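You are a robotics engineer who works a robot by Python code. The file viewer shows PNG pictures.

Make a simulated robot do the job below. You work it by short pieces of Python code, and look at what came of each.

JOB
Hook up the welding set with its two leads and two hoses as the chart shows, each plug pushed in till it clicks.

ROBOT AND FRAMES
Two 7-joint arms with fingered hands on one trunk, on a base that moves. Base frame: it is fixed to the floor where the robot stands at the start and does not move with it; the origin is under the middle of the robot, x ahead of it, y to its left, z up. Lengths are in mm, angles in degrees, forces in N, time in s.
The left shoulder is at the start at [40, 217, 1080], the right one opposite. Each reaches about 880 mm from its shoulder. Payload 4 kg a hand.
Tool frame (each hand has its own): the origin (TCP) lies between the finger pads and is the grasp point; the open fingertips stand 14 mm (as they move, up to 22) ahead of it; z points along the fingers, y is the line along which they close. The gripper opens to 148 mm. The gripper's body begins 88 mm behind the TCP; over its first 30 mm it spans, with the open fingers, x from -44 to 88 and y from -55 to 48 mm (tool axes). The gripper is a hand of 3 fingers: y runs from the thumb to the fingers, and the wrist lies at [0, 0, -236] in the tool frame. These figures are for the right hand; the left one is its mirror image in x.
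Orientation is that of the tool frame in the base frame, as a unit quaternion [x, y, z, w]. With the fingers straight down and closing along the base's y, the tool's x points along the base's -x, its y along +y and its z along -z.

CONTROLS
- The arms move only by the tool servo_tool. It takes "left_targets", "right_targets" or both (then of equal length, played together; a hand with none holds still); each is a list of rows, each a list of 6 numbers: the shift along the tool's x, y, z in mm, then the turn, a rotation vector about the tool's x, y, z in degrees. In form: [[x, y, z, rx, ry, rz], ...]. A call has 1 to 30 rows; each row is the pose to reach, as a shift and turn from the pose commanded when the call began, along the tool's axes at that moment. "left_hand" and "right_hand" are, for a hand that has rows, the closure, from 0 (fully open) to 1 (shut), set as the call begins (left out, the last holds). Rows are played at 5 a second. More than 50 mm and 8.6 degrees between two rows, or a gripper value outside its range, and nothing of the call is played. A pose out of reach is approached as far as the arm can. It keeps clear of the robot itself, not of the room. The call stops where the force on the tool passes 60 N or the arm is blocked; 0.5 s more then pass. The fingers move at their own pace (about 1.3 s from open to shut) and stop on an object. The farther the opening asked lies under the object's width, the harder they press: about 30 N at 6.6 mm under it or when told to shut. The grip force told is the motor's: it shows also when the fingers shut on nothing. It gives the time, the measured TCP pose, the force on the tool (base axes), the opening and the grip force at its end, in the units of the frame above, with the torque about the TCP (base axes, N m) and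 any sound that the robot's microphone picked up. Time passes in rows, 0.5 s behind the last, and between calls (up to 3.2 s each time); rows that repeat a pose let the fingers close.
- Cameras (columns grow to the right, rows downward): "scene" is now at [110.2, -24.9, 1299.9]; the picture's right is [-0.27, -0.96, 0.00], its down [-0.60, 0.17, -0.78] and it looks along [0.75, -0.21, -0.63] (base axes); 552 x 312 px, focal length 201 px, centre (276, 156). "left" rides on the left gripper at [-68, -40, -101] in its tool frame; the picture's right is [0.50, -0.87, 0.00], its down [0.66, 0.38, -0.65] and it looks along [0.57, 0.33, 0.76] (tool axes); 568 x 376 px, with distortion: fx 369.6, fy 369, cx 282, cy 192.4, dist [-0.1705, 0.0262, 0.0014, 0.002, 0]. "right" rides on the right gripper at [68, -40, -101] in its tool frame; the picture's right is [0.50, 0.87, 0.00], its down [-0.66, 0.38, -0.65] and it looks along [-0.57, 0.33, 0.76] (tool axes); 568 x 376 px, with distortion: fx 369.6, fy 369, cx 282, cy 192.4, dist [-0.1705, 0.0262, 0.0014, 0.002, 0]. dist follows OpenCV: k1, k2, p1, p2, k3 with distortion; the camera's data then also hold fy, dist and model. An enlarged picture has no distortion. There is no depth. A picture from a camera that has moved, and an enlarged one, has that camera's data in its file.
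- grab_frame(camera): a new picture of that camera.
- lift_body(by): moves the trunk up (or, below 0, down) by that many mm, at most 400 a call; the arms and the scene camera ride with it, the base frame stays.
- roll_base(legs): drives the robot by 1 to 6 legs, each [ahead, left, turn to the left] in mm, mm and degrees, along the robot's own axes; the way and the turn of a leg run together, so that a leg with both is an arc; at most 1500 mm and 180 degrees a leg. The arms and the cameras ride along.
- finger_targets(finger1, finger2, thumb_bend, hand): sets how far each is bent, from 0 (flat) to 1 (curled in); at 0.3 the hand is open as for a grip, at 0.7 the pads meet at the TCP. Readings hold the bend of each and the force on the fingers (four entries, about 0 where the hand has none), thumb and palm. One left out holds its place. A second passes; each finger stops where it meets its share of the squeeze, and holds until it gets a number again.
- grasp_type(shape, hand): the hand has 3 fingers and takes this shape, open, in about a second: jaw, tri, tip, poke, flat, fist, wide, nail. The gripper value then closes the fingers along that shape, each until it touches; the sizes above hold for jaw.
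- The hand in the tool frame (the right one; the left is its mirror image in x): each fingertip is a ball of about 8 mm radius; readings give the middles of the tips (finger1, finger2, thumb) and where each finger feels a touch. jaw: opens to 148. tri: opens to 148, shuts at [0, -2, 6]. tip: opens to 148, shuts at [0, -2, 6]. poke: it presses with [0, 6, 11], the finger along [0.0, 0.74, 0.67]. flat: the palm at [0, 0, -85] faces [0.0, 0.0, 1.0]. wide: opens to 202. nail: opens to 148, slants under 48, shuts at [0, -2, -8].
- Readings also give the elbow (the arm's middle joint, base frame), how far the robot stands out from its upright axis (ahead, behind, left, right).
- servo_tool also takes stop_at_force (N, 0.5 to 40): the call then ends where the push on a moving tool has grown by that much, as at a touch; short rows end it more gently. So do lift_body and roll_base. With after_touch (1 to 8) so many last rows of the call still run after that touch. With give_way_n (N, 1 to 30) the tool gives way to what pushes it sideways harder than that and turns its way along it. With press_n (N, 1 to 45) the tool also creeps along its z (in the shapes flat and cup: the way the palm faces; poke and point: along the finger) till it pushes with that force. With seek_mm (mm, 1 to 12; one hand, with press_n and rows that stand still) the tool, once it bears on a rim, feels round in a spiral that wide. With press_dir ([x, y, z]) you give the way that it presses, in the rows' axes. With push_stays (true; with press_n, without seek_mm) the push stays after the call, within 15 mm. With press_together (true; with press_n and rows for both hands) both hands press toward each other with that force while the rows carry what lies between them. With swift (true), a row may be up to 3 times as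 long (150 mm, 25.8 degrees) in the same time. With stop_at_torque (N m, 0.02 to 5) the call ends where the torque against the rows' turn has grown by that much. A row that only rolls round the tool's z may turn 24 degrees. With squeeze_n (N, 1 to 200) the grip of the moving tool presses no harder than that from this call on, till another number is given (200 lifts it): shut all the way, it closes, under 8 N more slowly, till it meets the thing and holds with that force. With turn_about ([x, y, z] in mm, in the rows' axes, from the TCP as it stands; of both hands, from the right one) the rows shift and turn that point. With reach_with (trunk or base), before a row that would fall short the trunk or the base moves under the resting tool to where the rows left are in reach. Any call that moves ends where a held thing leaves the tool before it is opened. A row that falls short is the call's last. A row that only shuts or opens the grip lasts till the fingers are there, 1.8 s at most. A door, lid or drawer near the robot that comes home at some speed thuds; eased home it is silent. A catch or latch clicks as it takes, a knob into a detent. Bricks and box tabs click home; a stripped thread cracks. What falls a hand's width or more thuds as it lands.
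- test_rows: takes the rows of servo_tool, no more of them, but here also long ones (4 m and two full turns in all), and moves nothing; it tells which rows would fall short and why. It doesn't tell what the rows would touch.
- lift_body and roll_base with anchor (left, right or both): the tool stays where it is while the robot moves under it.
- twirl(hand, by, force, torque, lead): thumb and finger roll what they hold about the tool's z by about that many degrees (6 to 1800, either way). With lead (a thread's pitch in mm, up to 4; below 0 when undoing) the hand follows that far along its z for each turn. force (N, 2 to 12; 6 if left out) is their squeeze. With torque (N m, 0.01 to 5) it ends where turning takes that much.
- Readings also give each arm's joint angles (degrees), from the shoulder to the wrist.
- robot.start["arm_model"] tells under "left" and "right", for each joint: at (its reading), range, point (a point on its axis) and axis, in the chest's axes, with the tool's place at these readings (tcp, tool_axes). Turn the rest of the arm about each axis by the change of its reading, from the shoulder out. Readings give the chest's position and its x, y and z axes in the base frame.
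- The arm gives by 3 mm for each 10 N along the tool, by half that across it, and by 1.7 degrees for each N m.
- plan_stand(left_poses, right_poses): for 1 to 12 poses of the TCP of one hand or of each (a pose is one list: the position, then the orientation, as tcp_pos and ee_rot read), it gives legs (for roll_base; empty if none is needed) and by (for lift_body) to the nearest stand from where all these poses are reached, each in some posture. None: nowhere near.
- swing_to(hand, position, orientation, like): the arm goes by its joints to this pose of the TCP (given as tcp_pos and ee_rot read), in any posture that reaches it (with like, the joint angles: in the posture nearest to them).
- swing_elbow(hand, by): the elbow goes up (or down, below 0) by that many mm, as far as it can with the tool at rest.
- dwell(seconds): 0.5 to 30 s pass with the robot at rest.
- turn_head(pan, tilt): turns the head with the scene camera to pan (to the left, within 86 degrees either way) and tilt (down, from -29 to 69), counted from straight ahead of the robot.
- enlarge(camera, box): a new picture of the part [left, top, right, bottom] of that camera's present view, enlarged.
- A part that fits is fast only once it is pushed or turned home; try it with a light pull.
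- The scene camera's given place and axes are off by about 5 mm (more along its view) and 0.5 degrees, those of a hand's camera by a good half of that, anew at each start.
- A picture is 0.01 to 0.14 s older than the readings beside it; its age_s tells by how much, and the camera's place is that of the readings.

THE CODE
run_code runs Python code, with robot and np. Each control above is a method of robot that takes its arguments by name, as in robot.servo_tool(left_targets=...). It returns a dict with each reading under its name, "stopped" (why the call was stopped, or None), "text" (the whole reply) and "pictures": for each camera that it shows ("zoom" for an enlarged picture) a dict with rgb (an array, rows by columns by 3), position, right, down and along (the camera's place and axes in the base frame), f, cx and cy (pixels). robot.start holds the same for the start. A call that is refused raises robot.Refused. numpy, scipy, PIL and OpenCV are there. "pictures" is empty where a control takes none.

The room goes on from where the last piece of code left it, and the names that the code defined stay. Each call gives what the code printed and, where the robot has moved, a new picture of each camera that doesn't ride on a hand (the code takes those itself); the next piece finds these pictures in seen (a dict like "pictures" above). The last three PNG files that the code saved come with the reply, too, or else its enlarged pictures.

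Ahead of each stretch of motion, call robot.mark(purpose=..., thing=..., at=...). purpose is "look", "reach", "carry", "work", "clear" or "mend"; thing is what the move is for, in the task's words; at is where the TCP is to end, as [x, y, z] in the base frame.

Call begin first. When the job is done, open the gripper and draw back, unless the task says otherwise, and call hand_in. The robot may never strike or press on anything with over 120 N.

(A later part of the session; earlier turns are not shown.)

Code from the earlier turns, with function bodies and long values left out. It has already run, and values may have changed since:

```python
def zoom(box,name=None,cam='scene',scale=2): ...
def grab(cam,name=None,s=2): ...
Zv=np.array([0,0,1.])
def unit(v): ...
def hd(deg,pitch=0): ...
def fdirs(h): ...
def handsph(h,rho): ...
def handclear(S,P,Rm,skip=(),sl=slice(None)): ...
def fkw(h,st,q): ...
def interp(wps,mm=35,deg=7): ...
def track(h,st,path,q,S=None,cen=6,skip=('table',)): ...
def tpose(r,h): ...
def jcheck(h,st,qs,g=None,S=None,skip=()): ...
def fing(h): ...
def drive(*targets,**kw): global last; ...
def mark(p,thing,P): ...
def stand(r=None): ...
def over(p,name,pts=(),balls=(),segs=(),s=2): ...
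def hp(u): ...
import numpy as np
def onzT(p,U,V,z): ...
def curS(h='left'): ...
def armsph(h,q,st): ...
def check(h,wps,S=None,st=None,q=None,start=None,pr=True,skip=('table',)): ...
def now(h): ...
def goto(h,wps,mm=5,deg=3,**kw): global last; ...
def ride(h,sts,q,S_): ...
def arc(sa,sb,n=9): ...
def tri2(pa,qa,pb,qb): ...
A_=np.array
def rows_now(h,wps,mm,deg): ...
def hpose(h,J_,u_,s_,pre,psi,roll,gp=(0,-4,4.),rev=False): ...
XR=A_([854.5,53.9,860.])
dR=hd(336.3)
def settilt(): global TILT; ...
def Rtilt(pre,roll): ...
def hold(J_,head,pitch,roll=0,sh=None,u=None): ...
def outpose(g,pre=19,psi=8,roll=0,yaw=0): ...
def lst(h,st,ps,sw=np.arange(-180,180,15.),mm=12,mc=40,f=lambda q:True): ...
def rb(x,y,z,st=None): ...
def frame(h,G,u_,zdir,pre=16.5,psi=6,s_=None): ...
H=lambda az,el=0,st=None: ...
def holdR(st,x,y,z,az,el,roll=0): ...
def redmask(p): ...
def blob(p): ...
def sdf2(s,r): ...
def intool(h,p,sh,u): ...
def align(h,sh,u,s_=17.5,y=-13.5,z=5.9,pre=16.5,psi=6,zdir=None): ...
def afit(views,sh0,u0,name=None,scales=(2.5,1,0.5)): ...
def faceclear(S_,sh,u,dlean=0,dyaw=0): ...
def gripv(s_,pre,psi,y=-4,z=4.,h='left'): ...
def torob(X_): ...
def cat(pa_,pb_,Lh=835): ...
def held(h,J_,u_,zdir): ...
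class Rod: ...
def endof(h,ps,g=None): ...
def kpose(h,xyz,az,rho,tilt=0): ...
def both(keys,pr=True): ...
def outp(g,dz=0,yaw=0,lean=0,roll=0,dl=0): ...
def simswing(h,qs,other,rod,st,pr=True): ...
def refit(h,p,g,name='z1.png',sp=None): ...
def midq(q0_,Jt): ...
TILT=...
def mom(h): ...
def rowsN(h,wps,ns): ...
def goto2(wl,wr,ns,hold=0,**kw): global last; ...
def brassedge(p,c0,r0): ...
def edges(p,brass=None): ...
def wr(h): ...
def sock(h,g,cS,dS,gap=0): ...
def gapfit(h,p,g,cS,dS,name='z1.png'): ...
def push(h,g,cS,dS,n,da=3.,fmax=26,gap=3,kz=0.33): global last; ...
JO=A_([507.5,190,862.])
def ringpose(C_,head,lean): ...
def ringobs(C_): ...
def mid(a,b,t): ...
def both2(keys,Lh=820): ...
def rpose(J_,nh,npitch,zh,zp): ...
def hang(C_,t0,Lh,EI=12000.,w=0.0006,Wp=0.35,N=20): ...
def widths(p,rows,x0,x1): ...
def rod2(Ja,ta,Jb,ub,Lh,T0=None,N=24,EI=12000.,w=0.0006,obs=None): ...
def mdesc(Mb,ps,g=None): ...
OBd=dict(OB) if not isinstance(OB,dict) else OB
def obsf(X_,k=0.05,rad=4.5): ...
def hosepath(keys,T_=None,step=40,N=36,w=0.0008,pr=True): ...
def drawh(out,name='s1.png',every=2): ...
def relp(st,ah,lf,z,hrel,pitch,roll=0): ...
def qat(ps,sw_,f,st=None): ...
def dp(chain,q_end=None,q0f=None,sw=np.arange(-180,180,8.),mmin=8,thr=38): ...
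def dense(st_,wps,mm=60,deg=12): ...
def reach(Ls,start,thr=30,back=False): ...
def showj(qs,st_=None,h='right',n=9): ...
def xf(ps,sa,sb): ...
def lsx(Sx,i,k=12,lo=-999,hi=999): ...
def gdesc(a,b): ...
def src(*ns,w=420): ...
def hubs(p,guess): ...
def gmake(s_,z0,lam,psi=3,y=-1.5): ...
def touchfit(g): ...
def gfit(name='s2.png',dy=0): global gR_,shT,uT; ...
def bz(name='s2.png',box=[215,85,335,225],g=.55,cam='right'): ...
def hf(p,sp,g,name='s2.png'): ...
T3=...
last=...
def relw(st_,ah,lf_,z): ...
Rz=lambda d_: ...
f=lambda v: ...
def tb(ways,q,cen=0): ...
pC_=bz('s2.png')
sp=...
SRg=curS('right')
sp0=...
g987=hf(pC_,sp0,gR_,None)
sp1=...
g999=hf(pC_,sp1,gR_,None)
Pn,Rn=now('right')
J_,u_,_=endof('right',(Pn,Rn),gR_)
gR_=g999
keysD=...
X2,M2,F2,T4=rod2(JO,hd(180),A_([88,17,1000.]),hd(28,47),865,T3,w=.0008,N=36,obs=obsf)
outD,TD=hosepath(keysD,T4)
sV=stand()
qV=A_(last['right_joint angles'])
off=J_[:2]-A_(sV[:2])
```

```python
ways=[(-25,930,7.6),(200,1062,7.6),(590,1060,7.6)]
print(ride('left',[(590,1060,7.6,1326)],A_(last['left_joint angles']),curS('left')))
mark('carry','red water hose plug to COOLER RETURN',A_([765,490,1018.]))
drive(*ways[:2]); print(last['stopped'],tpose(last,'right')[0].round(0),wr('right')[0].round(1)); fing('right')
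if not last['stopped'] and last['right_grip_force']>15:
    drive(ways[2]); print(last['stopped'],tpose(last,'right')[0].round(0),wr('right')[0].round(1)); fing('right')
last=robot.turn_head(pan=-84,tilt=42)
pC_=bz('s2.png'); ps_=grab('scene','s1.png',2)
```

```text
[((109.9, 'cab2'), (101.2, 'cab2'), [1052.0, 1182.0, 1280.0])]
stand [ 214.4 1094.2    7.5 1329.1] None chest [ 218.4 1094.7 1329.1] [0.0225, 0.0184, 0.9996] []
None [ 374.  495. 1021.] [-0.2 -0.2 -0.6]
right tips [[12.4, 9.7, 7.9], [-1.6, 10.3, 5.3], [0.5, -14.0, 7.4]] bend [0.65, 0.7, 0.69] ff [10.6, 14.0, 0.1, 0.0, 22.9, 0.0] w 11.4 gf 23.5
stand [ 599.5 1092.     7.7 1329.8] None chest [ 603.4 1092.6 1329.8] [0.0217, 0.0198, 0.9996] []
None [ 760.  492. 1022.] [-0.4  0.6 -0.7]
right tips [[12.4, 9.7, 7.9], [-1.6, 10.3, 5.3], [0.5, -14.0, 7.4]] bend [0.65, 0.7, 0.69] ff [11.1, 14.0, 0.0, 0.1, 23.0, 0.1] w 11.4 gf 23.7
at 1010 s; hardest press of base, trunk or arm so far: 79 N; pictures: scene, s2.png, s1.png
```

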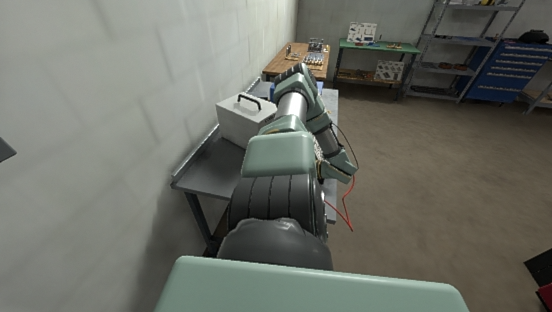

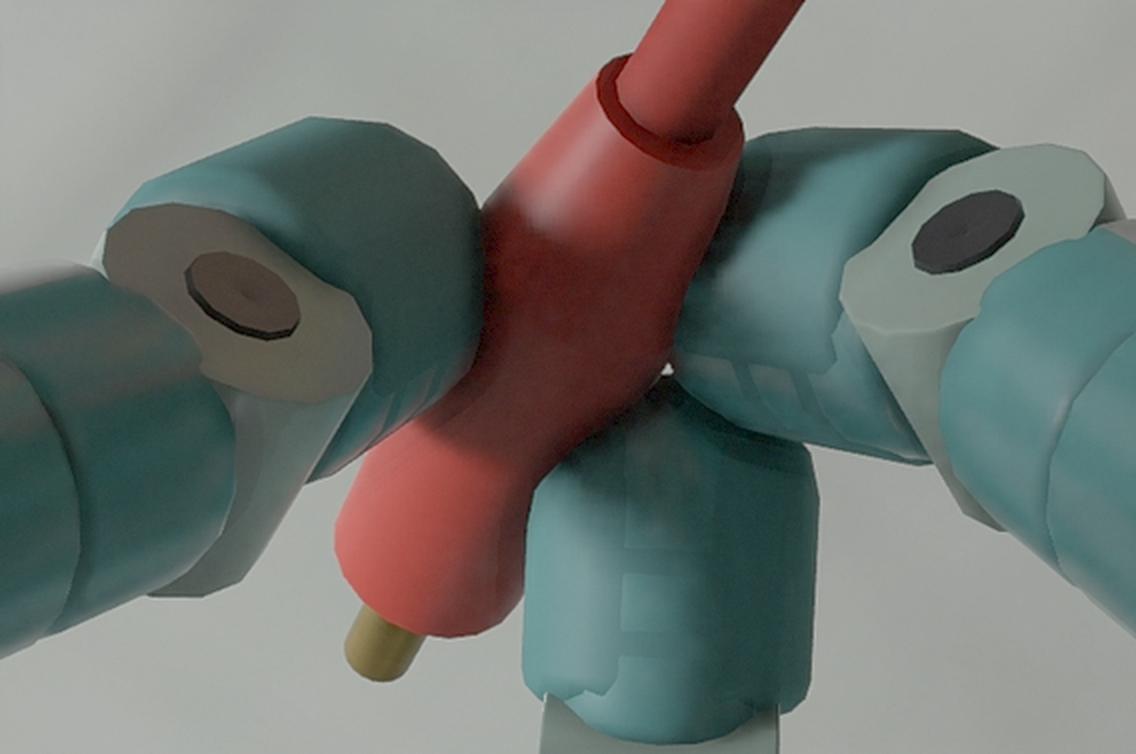

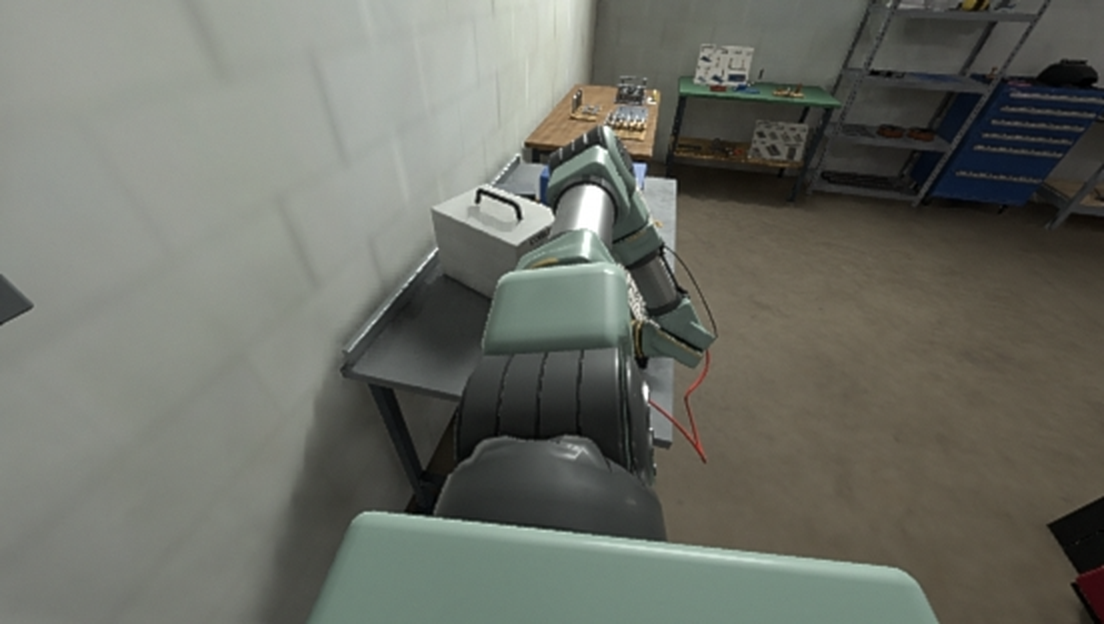

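```python
pz=zoom([305,165,385,245],'s1.png')
over(pz,'s1.png',segs=[[A_([491,507,801.]),A_([491,300,801.])],[A_([491,507,801.]),A_([700,507,801.])]],pts=[A_([491,l_,805.]) for l_ in (507,480,450,420,390)])
pr_=grab('right','s2.png',1); settilt(); print(endof('right',now('right'),gR_)[0].round(0),hp(endof('right',now('right'),gR_)[1]))
```

```text
[ 760.  482. 1003.] (28.1, 47.0)
at 1010 s; hardest press of base, trunk or arm so far: 79 N; pictures: s1.png, s2.png
```

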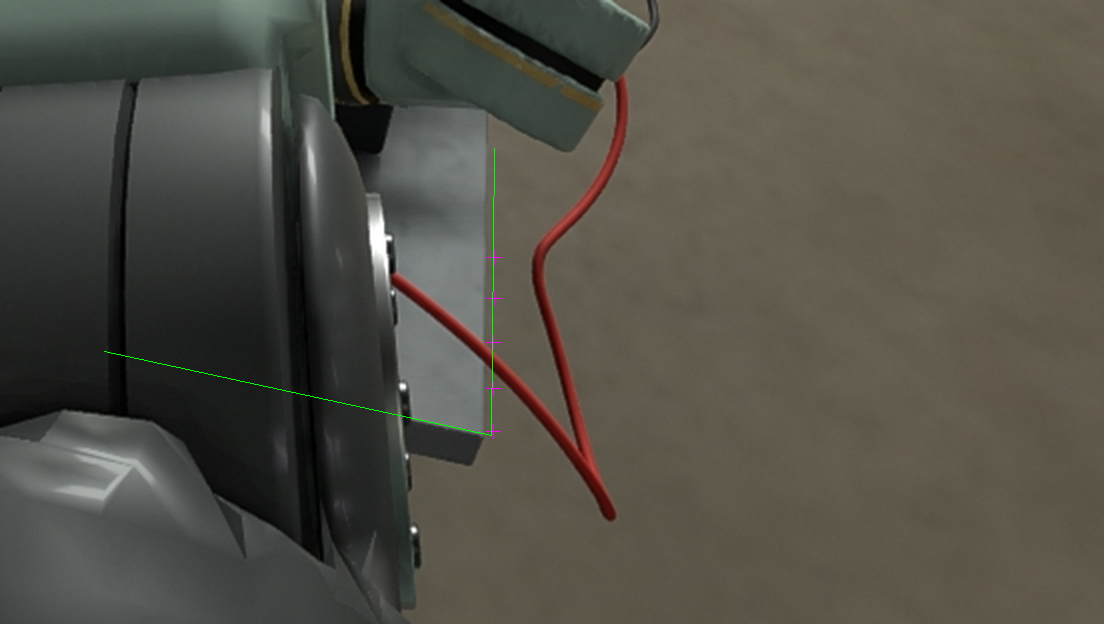

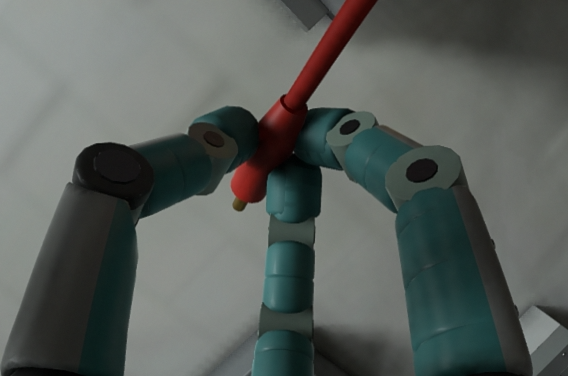

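```python
gN=gmake(20,11.5,21,-4,-1); shT,uT=gN; qV=A_(last['right_joint angles']); print(qV.round(0)); sV=stand(); TILT0=TILT.copy(); TILT=np.eye(3)
def rp(g,dz=0,roll=-32,nose=0,yaw=0,dl=0):
    u_=hd(336.3+yaw,nose); tip=XR+(16-g)*dR+Zv*dz+np.cross(Zv,dR)*dl; return hold(tip-64*u_,336.3+yaw,nose,roll)
corr=lambda ro:[hold((960,340,860),10,35,-25),hold((850,225,925),-10,8,ro),hold((795,125,900),-20,2,ro),rp(28,0,ro),rp(0,0,ro)]
for sR in ((840,940,8),(870,940,8),(900,940,8),(870,900,8),(870,900,0),(900,900,8),(900,940,0)):
    sR=(*sR,1329.); P_,R_=fkw('right',sR,qV); q=qV; out=[]
    for w in corr(-32):
        o=track('right',sR,interp([(P_,R_),w],15,5),q,S=SRg,skip=(),cen=0); q=o['q'][-1]; P_,R_=w; out.append('m%d e%d a%d h%d%s'%(o['marg'],o['err'],o['arm'][0],o['hand'][0],o['hand'][1][:4]))
    print(sR,out,q.round(0).astype(int).tolist())
```

```text
[ -12.   94. -112.  110.  -29. -130.  114.]
(840, 940, 8, 1329.0) ['m34 e0 a9 h9char', 'm30 e0 a20 h10torc', 'm27 e0 a16 h12torc', 'm26 e0 a35 h0torc', 'm26 e0 a71 h3char'] [-12, 79, -121, 56, -43, -44, 123]
(870, 940, 8, 1329.0) ['m33 e0 a9 h9char', 'm26 e0 a20 h10torc', 'm22 e0 a16 h12torc', 'm20 e0 a35 h0torc', 'm20 e0 a71 h3char'] [-14, 76, -127, 53, -39, -50, 130]
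(900, 940, 8, 1329.0) ['m28 e0 a9 h9char', 'm22 e0 a20 h10torc', 'm18 e0 a16 h12torc', 'm15 e0 a35 h0torc', 'm14 e0 a70 h3char'] [-18, 71, -133, 49, -33, -56, 137]
(870, 900, 8, 1329.0) ['m31 e0 a9 h9char', 'm27 e0 a20 h10torc', 'm24 e0 a16 h12torc', 'm23 e0 a35 h0torc', 'm24 e0 a71 h3char'] [-11, 80, -123, 68, -32, -54, 116]
(870, 900, 0, 1329.0) ['m34 e0 a9 h9char', 'm31 e0 a20 h10torc', 'm34 e0 a16 h12torc', 'm38 e0 a35 h0torc', 'm39 e0 a71 h3char'] [-6, 89, -107, 72, -37, -41, 92]
(900, 900, 8, 1329.0) ['m25 e0 a9 h9char', 'm23 e0 a20 h10torc', 'm20 e0 a16 h12torc', 'm18 e0 a35 h0torc', 'm18 e0 a67 h3char'] [-13, 76, -129, 64, -29, -60, 123]
(900, 940, 0, 1329.0) ['m35 e0 a9 h9char', 'm32 e0 a20 h10torc', 'm32 e0 a16 h12torc', 'm31 e0 a35 h0torc', 'm31 e0 a71 h3char'] [-8, 82, -115, 56, -50, -41, 115]
at 1010 s; hardest press of base, trunk or arm so far: 79 N; pictures: none, as the robot has not moved
```

```python
sp=dict(body=[(560,122),(500,188),(352,485),(335,535),(340,572),(365,603),(405,628),(445,637),(490,629),(515,606)],
 rear=[(626,56),(605,64),(596,86),(610,120),(643,147),(680,163),(715,166),(738,155),(744,130)],pin=[(361,610),(344,645),(354,672),(380,683),(400,677),(421,640)])
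gR_=hf(pC_,sp,gR_,None); SRg=curS('right')
BIAS=A_([-1.7,1.0,2.6])
def room(ps,S_=None,skip=('cooler',)):
    S_=SRg if S_ is None else S_; c=handclear(S_,*ps,skip=skip); f_=handclear(S_,*ps,skip=[k for k in OBd if k!='cooler']); return '%.0f%s%d/face%.0f'%(c[0],c[1][:5],c[2],f_[0])
for lam,psi in ((11,-7),(15,0),(20,0)):
    g=gmake(20.3,13.5,lam,psi,-1.3); shT,uT=g[0]-BIAS,g[1]; print(lam,psi)
    for ro in (-15,-25,-35,-45,-55): print('  ',ro,[room(rp(g_,0,ro)) for g_ in (24,16,7,0)])
```

```text
res px [-4, -2, -1, -1, 3, 1, 1, 0, 0, -1, 0, -1, -1, -1, 0, -2, 13, 1, 2, 2, 0, 1, 0, 0, 4] sd [0.8, 0.2, 0.2, 0.2, 0.4]
sh [ 788.9  496.9 1038.2] (28.0, 46.6) J [ 759.8  481.4 1003.3] | tool: s 20.5 y -1.4 z 14.0 yaw -7.3 prelean 11.0
11 -7
   -15 ['21chart32/face15', '21chart32/face7', '19ribR32/face-2', '17ribR32/face-9']
   -25 ['19chart32/face15', '19chart32/face7', '19chart32/face-2', '19chart32/face-9']
   -35 ['15chart32/face15', '15chart32/face7', '15chart32/face-2', '15chart32/face-9']
   -45 ['7chart32/face15', '7chart32/face7', '7chart32/face-2', '9chart32/face-9']
   -55 ['-4chart32/face15', '-4chart32/face7', '-0chart32/face-2', '4chart32/face-9']
15 0
   -15 ['12torch6/face21', '13ribR32/face13', '10ribR32/face4', '7ribR32/face-3']
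   -25 ['13torch21/face21', '18chart32/face13', '18chart32/face4', '18chart32/face-3']
   -35 ['15chart32/face21', '15chart32/face13', '15chart32/face4', '15chart32/face-3']
   -45 ['9chart32/face21', '9chart32/face13', '9chart32/face4', '9chart32/face-3']
   -55 ['0chart32/face21', '0chart32/face13', '1chart32/face4', '3chart32/face-3']
20 0
   -15 ['3torch6/face26', '8chart32/face18', '8chart32/face9', '8chart32/face2']
   -25 ['3torch21/face26', '9chart32/face18', '9chart32/face9', '9chart32/face2']
   -35 ['7torch21/face26', '7chart32/face18', '7chart32/face9', '7chart32/face2']
   -45 ['2chart32/face26', '2chart32/face18', '2chart32/face9', '2chart32/face2']
   -55 ['-5chart32/face26', '-5chart32/face18', '-5chart32/face9', '-5chart32/face2']
at 1010 s; hardest press of base, trunk or arm so far: 79 N; pictures: none, as the robot has not moved
```

```python
TILT=TILT0.copy(); settilt(); sV=stand(); ql=A_(last['left_joint angles']); SLo=curS('left')
f=lambda v:np.round([(v-[*sV[:2],0])@hd(sV[2]),(v-[*sV[:2],0])@hd(sV[2]+90),v[2]])
for dq in ([-20,108,0,15,0,0,0],[-30,110,0,15,0,0,0],[-40,110,0,15,0,0,0],[-50,105,0,15,0,-10,0]):
    q_=ql+dq; P_,R_=fkw('left',sV,q_); W=armsph('left',q_,sV)[1]; pl=jcheck('left',sV,np.linspace(ql,q_,15),S=SLo)
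    dev=max(np.linalg.norm(np.cross(p_-pl[2][0,:3],unit(pl[2][-1,:3]-pl[2][0,:3]))) for p_ in pl[2][:,:3])
    print(q_.round(0),'tcp',f(P_),'elbow',f(W[3]),pl[:2],'dev',round(dev),ride('left',[(810,1060,5,1329),(885,940,2,1329)],q_,SLo))
sts=arc(sV,(790,1065,6,sV[3]),4)+arc((790,1065,6,sV[3]),(885,940,3,sV[3]),5)[1:]
for x in ride('right',sts,qV,SRg): print(x)
```

```text
[  97.  128.  -92.  112. -101.  110. -127.] tcp [ 139.  526. 1106.] elbow [-162.  522. 1296.] ((68.4, 'cab', 12, 3), (67.1, 'cab', 4, 4)) dev 145 [((252.7, 'cab'), (174.2, 'cab'), [903.0, 1596.0, 1104.0]), ((144.4, 'cab'), (69.2, 'cab'), [1006.0, 1470.0, 1104.0])]
[  87.  130.  -92.  112. -101.  110. -127.] tcp [  90.  528. 1092.] elbow [-173.  516. 1332.] ((62.6, 'cab', 12, 3), (62.6, 'cab', 31, 3)) dev 157 [((268.5, 'cab'), (203.4, 'cab'), [854.0, 1594.0, 1091.0]), ((160.2, 'cab'), (98.2, 'cab'), [957.0, 1471.0, 1091.0])]
[  77.  130.  -92.  112. -101.  110. -127.] tcp [  50.  528. 1087.] elbow [-167.  517. 1369.] ((57.5, 'cab', 12, 3), (57.5, 'cab', 31, 3)) dev 167 [((271.1, 'cab'), (224.2, 'cab'), [814.0, 1590.0, 1086.0]), ((162.8, 'cab'), (119.1, 'cab'), [917.0, 1469.0, 1085.0])]
[  67.  125.  -92.  112. -101.  100. -127.] tcp [  54.  545. 1061.] elbow [-131.  535. 1393.] ((53.4, 'cab', 12, 3), (53.4, 'cab', 31, 3)) dev 166 [((241.6, 'cab'), (210.9, 'cab'), [817.0, 1608.0, 1059.0]), ((133.5, 'cab'), (106.0, 'cab'), [921.0, 1487.0, 1059.0])]
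((83.2, 'board'), (32.1, 'board'), [757.0, 493.0, 1025.0])
((63.5, 'board'), (52.5, 'board'), [815.0, 483.0, 1025.0])
((59.6, 'board'), (70.7, 'board'), [873.0, 473.0, 1025.0])
((70.3, 'board'), (72.3, 'board'), [931.0, 462.0, 1025.0])
((53.4, 'board'), (54.2, 'board'), [948.0, 429.0, 1025.0])
((44.6, 'board'), (44.3, 'board'), [964.0, 396.0, 1025.0])
((45.7, 'board'), (45.3, 'board'), [979.0, 363.0, 1026.0])
((57.1, 'board'), (56.7, 'board'), [995.0, 330.0, 1026.0])
at 1010 s; hardest press of base, trunk or arm so far: 79 N; pictures: none, as the robot has not moved
```

```python
qpk=ql+A_([-30,110,0,15,0,0,0]); Pk,Rk=fkw('left',sV,qpk); PL,RL=now('left')
Lw=[(relw(sV,345,370,1230),mid((PL,RL),(Pk,Rk),.5)[1]),(Pk,Rk)]
o=check('left',Lw,skip=())
if o['ok'] and o['hand'][0]>70:
    mark('clear','left arm out of the way of the wall',Pk); goto('left',Lw,mm=30,deg=7)
    ql=A_(last['left_joint angles']); rl=ride('left',sts,ql,SLo); print(min(min(x[0][0],x[1][0]) for x in rl))
    if not last['stopped'] and min(min(x[0][0],x[1][0]) for x in rl)>60:
        mark('carry','red water hose plug to COOLER RETURN',A_([995,335,1025.]))
        drive((785,1035,6),(880,908,3)); print(last['stopped'],tpose(last,'right')[0].round(0),wr('right')[0].round(1)); fing('right')
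        pC_=bz('s2.png'); ps_=grab('scene','s1.png',2)
```

```text
check {'err': 0.3, 'arm': (123.2, 'cab2', 12, 0), 'hand': (114.4, 'cab2', 4, 0), 'marg': 16} [ 108.  131.  -94.  112. -123.  136. -136.] sw 75
left stop None t 1015.0 P [ 614.5 1627.3 1086.1] F [ 0.2 -0.2 -0.6] T [-0. -0. -0.] q [ 108.  131.  -95.  112. -123.  135. -136.] sw 76 elbow [ 346. 1546. 1262.] 
  >> right_touch: [[10.2, 4.5, 9.1], [-1.8, 6.4, 9.8], [0.9, -9.3, 8.9]]
  >> left joints allow a turn about the tool's z of: [40.0, -330.0]
  >> hardest press of base, trunk or arm so far: 79 N
  >> stops so far: 2
left tips [[-27.6, 15.2, 5.9], [28.4, 15.8, 6.5], [0.1, -60.4, 5.8]] bend [0.57, 0.57, 0.43] ff [0.1, 0.0, 0.1, 0.0, 0.0, 0.1] w 65.7 gf 0.1
111.0
stand [ 777.3 1082.4    6.3 1334. ] stopped in leg 2: the held thing left the tool; the commanded pose is now the measured one chest [ 781.3 1082.9 1334. ] [0.0129, 0.0326, 0.9994] []
stopped in leg 2: the held thing left the tool; the commanded pose is now the measured one [ 940.  462. 1025.] [-0.1 -0.  -0.6]
right tips [[11.4, 1.1, 6.2], [-6.4, 8.1, 5.6], [0.2, -1.6, 3.0]] bend [0.69, 0.69, 0.74] ff [0.1, 0.1, 0.0, 0.0, 0.1, 0.0] w 0.0 gf 0.0
at 1018 s; hardest press of base, trunk or arm so far: 79 N; pictures: scene, s2.png, s1.png
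```

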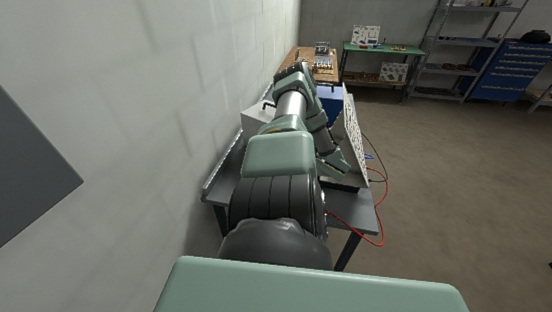

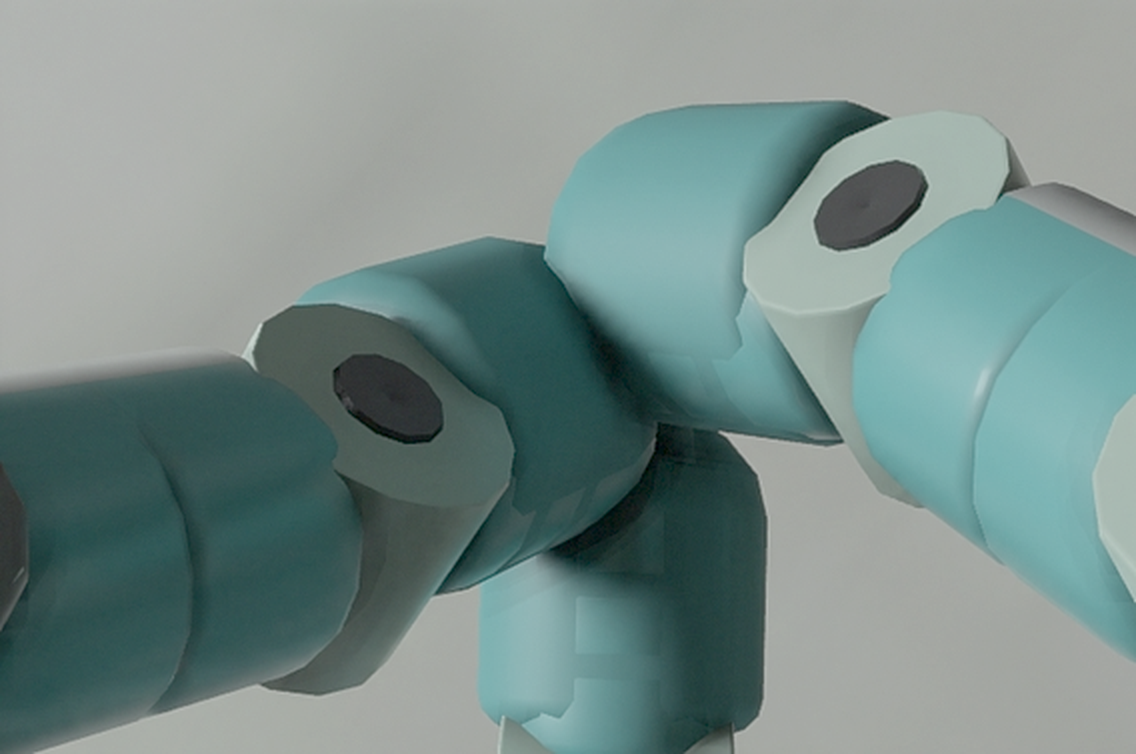

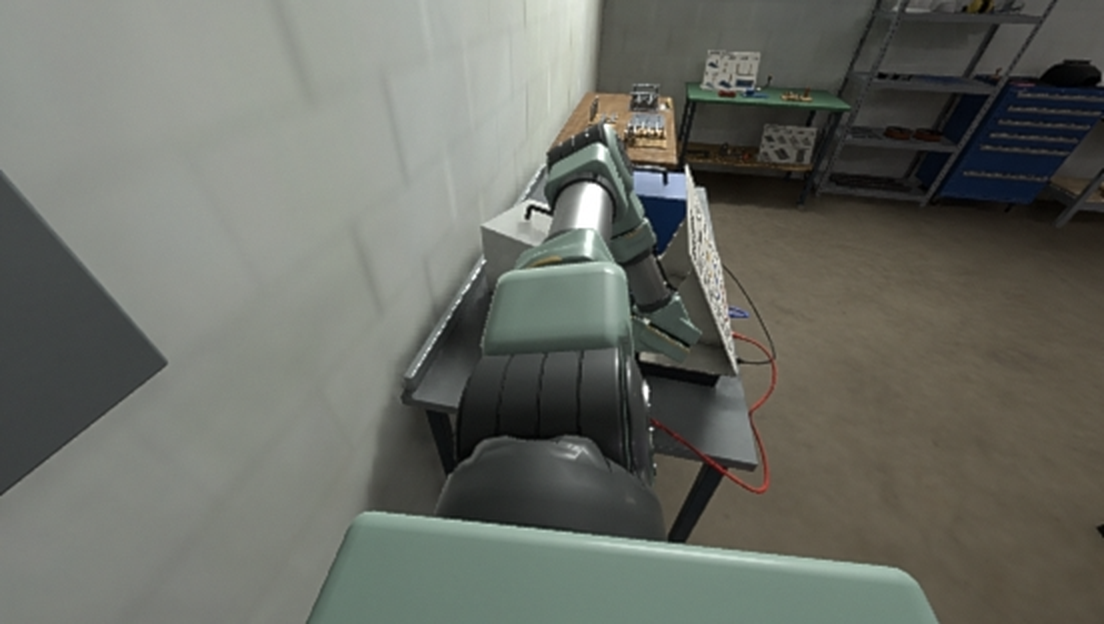

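```python
print([l for l in last['text'].split('\n') if 'sound' in l.lower() or 'heard' in l.lower()])
ps_=grab('scene','s1.png',2); pz=zoom([300,150,420,270],'s2.png'); pr_=grab('right','s3.png',1)
```

```text
['heard: thud']
at 1018 s; hardest press of base, trunk or arm so far: 79 N; pictures: s1.png, s2.png, s3.png
```

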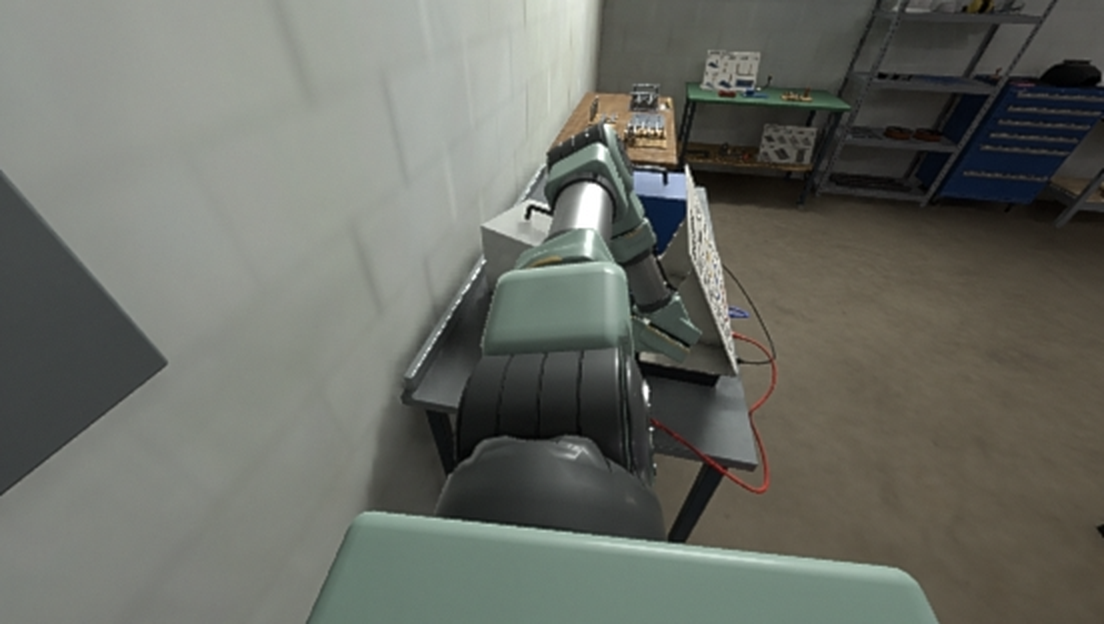

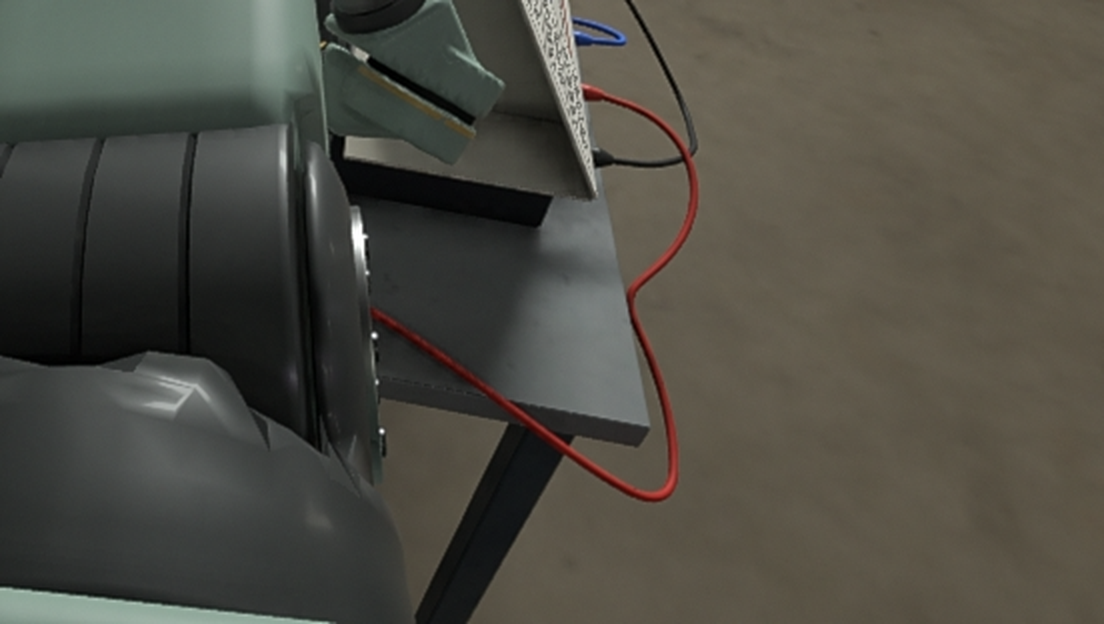

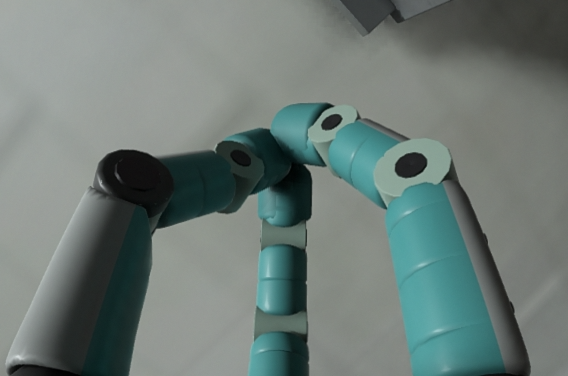

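```python
pzA=pz; settilt()
HA=[(375,315),(420,342),(470,377),(520,415),(570,452),(615,483),(650,497),(670,487),(673,450),(664,395),(645,340),(632,298),(645,277),(675,248),(693,205),(688,160),(660,120),(620,100),(603,95)]
for q_ in HA[:5]+HA[6:12:2]+[HA[11],HA[14],HA[-1]]: print(q_,onzT(pzA,*q_,806).round(0),onzT(pzA,*q_,760).round(0))
print('corner',onzT(pzA,649,428,801).round(0),'edge',onzT(pzA,400,380,801).round(0),'box',onzT(pzA,540,226,801).round(0),'OUT J',onzT(pzA,603,95,862).round(0))
p1=zoom([318,200,348,225],'s1.png'); p2=zoom([355,145,395,190],'s2.png')
```

```text
(375, 315) [707. 454. 806.] [700. 420. 760.]
(420, 342) [670. 473. 806.] [661. 440. 760.]
(470, 377) [632. 497. 806.] [620. 465. 760.]
(520, 415) [595. 522. 806.] [581. 492. 760.]
(570, 452) [561. 545. 806.] [545. 517. 760.]
(650, 497) [508. 569. 806.] [489. 542. 760.]
(673, 450) [485. 527. 806.] [464. 497. 760.]
(645, 340) [489. 431. 806.] [469. 395. 760.]
(632, 298) [493. 390. 806.] [473. 351. 760.]
(693, 205) [421. 268. 806.] [396. 223. 760.]
(603, 95) [482. 131. 806.] [461.  77. 760.]
corner [497. 509. 801.] edge [685. 508. 801.] box [561. 321. 801.] OUT J [507. 197. 862.]
at 1018 s; hardest press of base, trunk or arm so far: 79 N; pictures: s1.png, s2.png
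```

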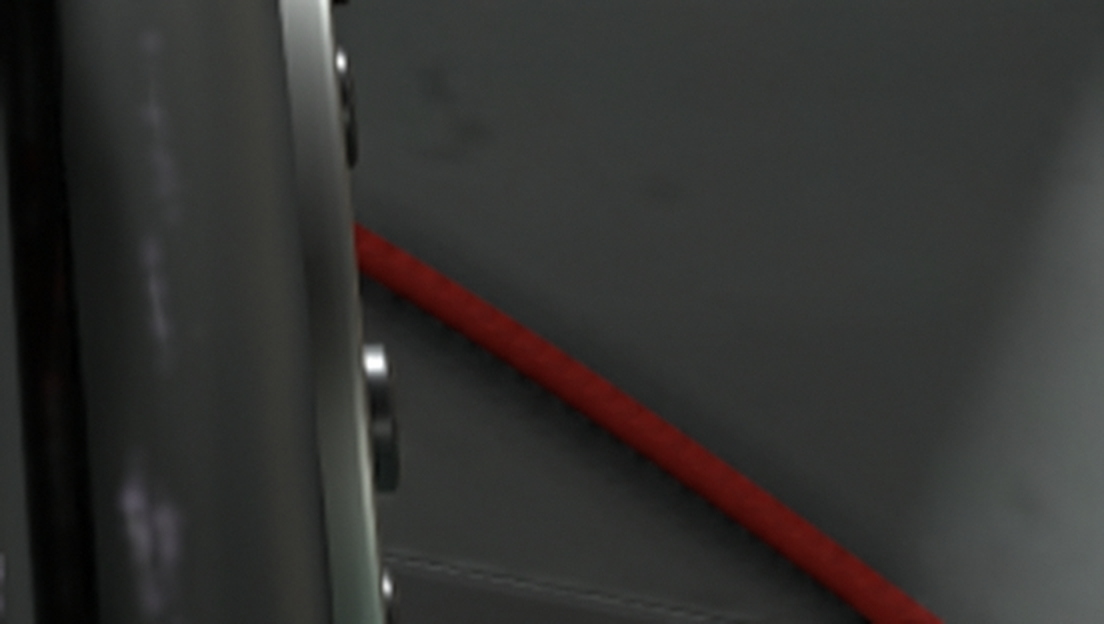

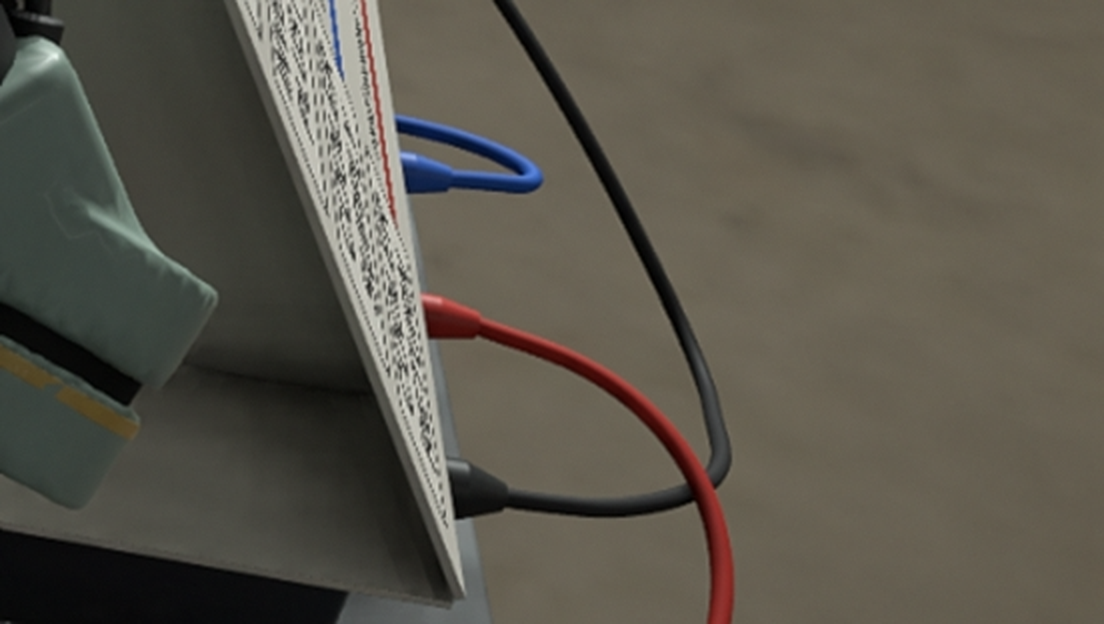

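```python
settilt(); sW=stand(); q=A_(last['right_joint angles'])
def hpz(P_,head,roll,pitch=0,gp=(0,-2,4.)): 
    ps=hpose('right',A_(P_,float),hd(head,pitch),0,0,0,roll,gp); return ps
So=handsph('right',{k:32 for k in fdirs('right')}); Sc=handsph('right',{k:10 for k in fdirs('right')})
Pp=A_([560,535,790.]); Gp=hpz(Pp,-25,-45,12); pre=(Gp[0]-90*Gp[1][:,2],Gp[1]); print(pre[0].round(0),hp(Gp[1][:,2]))
via=(A_([760,560,960.]),mid(now('right'),pre,.55)[1])
o=check('right',[via,pre],S=So,skip=()); q1=o['q'][-1]
o=check('right',[Gp],S=So,skip=(),q=q1,start=pre); q1=o['q'][-1]
wl=[hpz((575,530,900),-22,-40,0),hpz((660,480,895),-12,-40,-8),hpz((765,425,840),-12,-40,-8)]
o=check('right',wl,S=Sc,skip=(),q=q1,start=Gp)
print(robot.test_rows(right_targets=rows_now('right',[via,pre],50,8))['text'][:300])
```

```text
[576. 602. 854.] (256.7, -43.8)
check {'err': 0.3, 'arm': (85.3, 'board', 11, 0), 'hand': (80.5, 'chartbase', 32, 0), 'marg': 12} [ -24.   55. -106.  113.   37. -126.  105.] sw -94
check {'err': 0.0, 'arm': (126.4, 'board', 6, 0), 'hand': (1.6, 'table', 14, 5), 'marg': 33} [ -18.   53. -113.   94.   26. -100.   96.] sw -98
check {'err': 0.0, 'arm': (97.7, 'board', 17, 7), 'hand': (11.1, 'table', 14, 0), 'marg': 24} [  12.   84. -113.  106.   30.  -65.   29.] sw -164
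every row is in reach
right fingertips at the last pose, as now bent (base frame): [[732.0, 387.0, 842.0], [748.0, 378.0, 841.0], [739.0, 380.0, 849.0]]
at 1018 s; hardest press of base, trunk or arm so far: 79 N; pictures: scene
```

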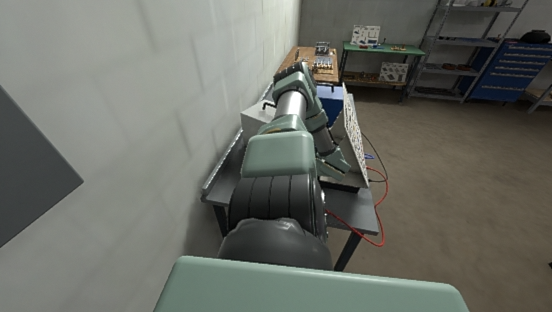

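```python
mark('mend','red water hose, loop beside the table corner',Gp[0])
goto('right',[via,pre],mm=22,deg=5,right_hand=0.68,squeeze_n=25)
pr_=grab('right','s2.png',2); ps_=grab('scene','s1.png',2)
```

```text
right stop None t 1023.2 P [576.5 602.9 849.8] F [0.6 0.8 0.4] T [ 0.  0. -0.] q [ -37.   56.  -88.  113.   30. -123.   94.] sw -104 elbow [ 739.  525. 1143.] 
  >> right joints allow a turn about the tool's z of: [100.0, -310.0]
  >> hardest press of base, trunk or arm so far: 79 N
  >> stops so far: 2
right tips [[26.7, 14.5, 5.9], [-27.6, 15.9, 6.3], [0.6, -31.4, 6.0]] bend [0.57, 0.57, 0.57] ff [0.0, 0.1, 0.1, 0.0, 0.0, 0.0] w 47.2 gf 0.0
at 1023 s; hardest press of base, trunk or arm so far: 79 N; pictures: scene, s2.png, s1.png
```

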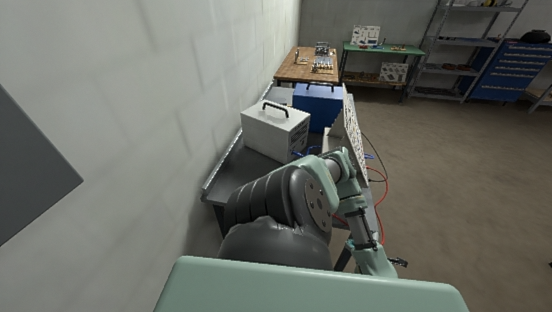

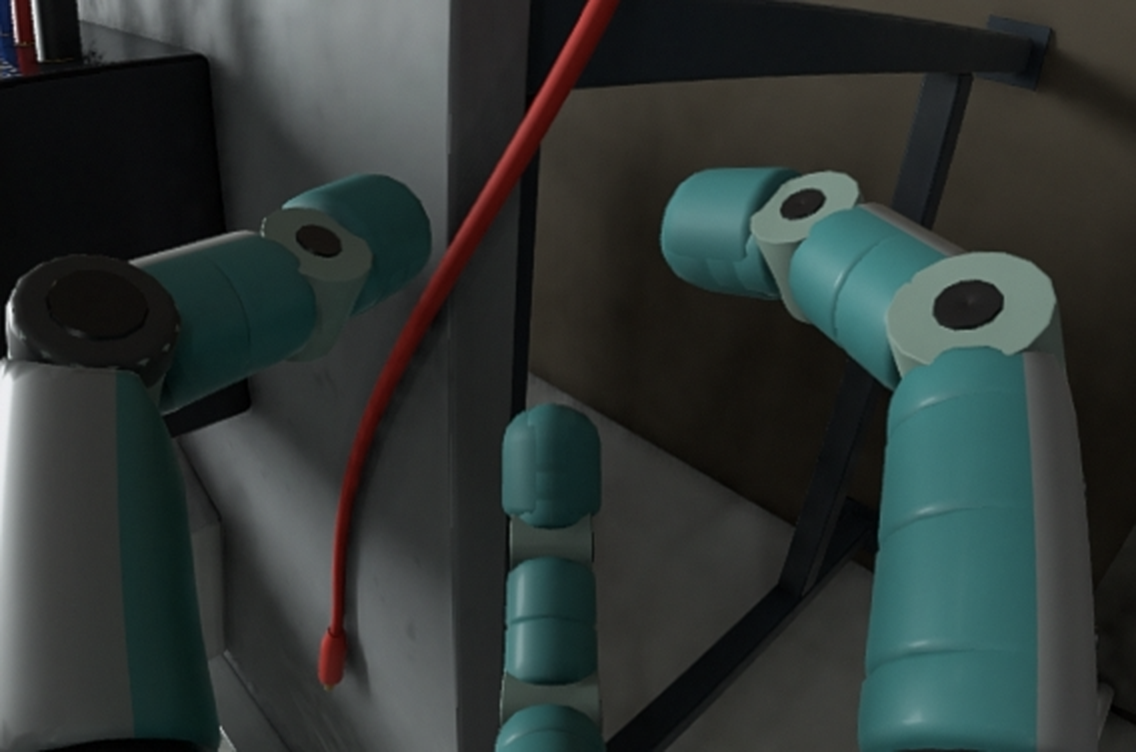

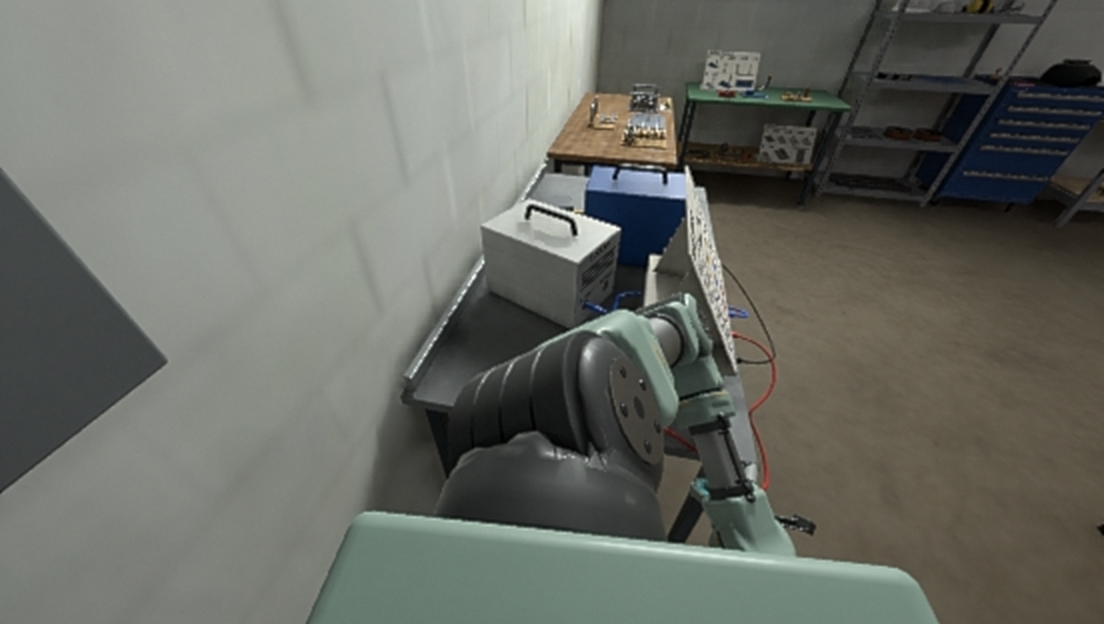

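```python
def curve3(pb_,ptsb,pa_,ptsa):
    Q=np.vstack([np.linspace(a,b,15,endpoint=False) for a,b in zip(ptsa[:-1],ptsa[1:])]); out=[]
    for q_ in ptsb:
        c=[tri2(pb_,q_,pa_,x) for x in Q]; i=int(np.argmin([x[1] for x in c])); out.append((c[i][0],c[i][1],i))
    return out
hb=[(603,0),(560,85),(520,155),(480,215),(450,265),(420,322),(385,390),(355,470),(340,560),(335,628),(328,690)]
for q_,c in zip(hb[:7],curve3(pr_,hb[:7],pzA,HA[:7])): print(q_,c[0].round(1),round(c[1],1),c[2])
for q_ in hb[4:]: print(q_,onzT(pr_,*q_,804.5 if q_[1]<600 else 809).round(1))
print('edge',[onzT(pr_,*q_,801).round(1) for q_ in ((448,20),(448,260),(455,700))],'box',onzT(pr_,222,225,801).round(0),onzT(pr_,250,410,801).round(0))
pRet=zoom([278,125,335,170],'s1.png')
```

```text
(603, 0) [525.5 553.8 790.3] 0.1 75
(560, 85) [607.3 250.2 495.9] 0.1 15
(520, 155) [635.3 324.6 603.9] 0.0 13
(480, 215) [563.5 576.3 844.9] 0.0 66
(450, 265) [565.8 588.5 861.3] 0.0 68
(420, 322) [573.9 589.5 868.4] 0.0 65
(385, 390) [654.3 491.3 816.1] 0.0 22
(450, 265) [603.7 513.7 804.5]
(420, 322) [629.4 497.  804.5]
(385, 390) [668.  472.2 804.5]
(355, 470) [724.6 441.7 804.5]
(340, 560) [801.9 413.4 804.5]
(335, 628) [863.2 402.2 809. ]
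(328, 690) [956.1 371.4 809. ]
edge [array([534. , 507.3, 801. ]), array([604.7, 508.1, 801. ]), array([828.3, 506.1, 801. ])] box [645. 314. 801.] [760. 312. 801.]
at 1023 s; hardest press of base, trunk or arm so far: 79 N; pictures: s1.png
```

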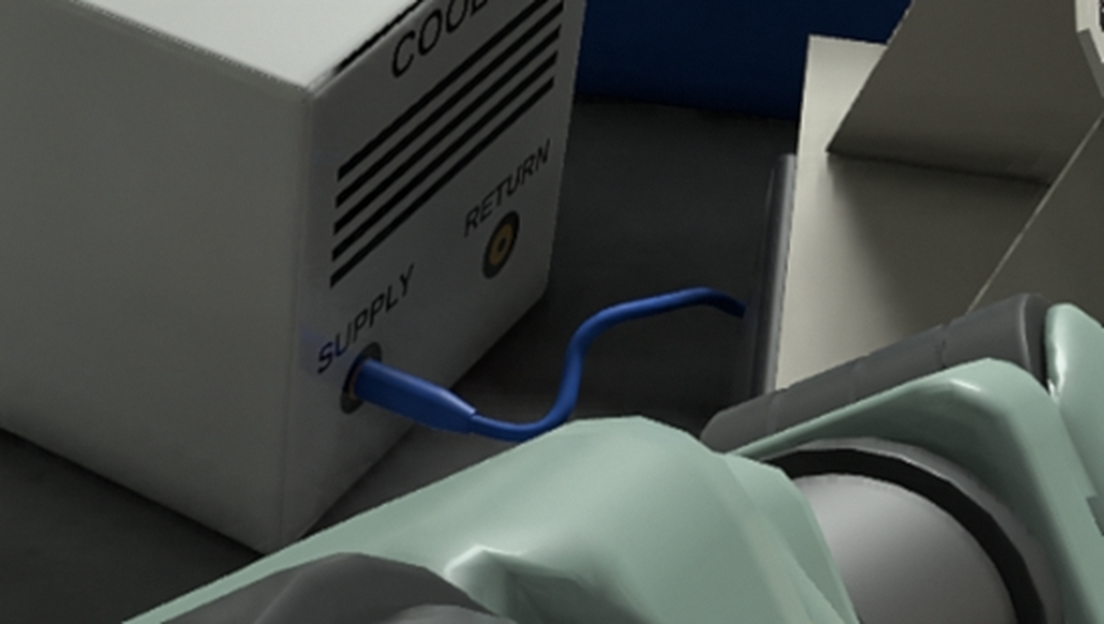

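```python
Pa,Pb=onzT(pr_,560,85,799),onzT(pr_,480,215,803.5); print(Pa.round(1),Pb.round(1),hp(unit(Pb-Pa)))
Gp=hpz(Pa,hp(unit(Pb-Pa))[0],-45,6,gp=(0,-6,6.)); settilt(); o=check('right',[Gp],skip=())
if o['ok'] and o['hand'][0]>4:
    goto('right',[Gp],mm=9,deg=3,stop_at_force=None) if False else goto('right',[Gp],mm=9,deg=3,hold=1)
    ph=zoom([170,40,400,240],'s2.png','right')
```

```text
[545.9 549.9 799. ] [584.8 526.2 803.5] (328.7, 5.6)
check {'err': 0.0, 'arm': (106.8, 'board', 6, 0), 'hand': (21.6, 'table', 14, 4), 'marg': 31} [-29.  58. -94. 100.  25. -93.  82.] sw -112
right stop None t 1025.4 P [550.6 557.  796.2] F [ 0.5 -0.5  1.1] T [-0. -0. -0.] q [-28.  57. -95.  99.  25. -93.  82.] sw -111 elbow [ 765.  525. 1134.] 
  >> right joints allow a turn about the tool's z of: [120.0, -290.0]
  >> hardest press of base, trunk or arm so far: 79 N
  >> stops so far: 2
right tips [[26.7, 14.5, 5.9], [-27.6, 15.9, 6.3], [0.6, -31.4, 6.0]] bend [0.57, 0.57, 0.57] ff [0.0, 0.0, 0.0, 0.1, 0.0, 0.0] w 47.2 gf 0.0
at 1025 s; hardest press of base, trunk or arm so far: 79 N; pictures: scene, s2.png
```

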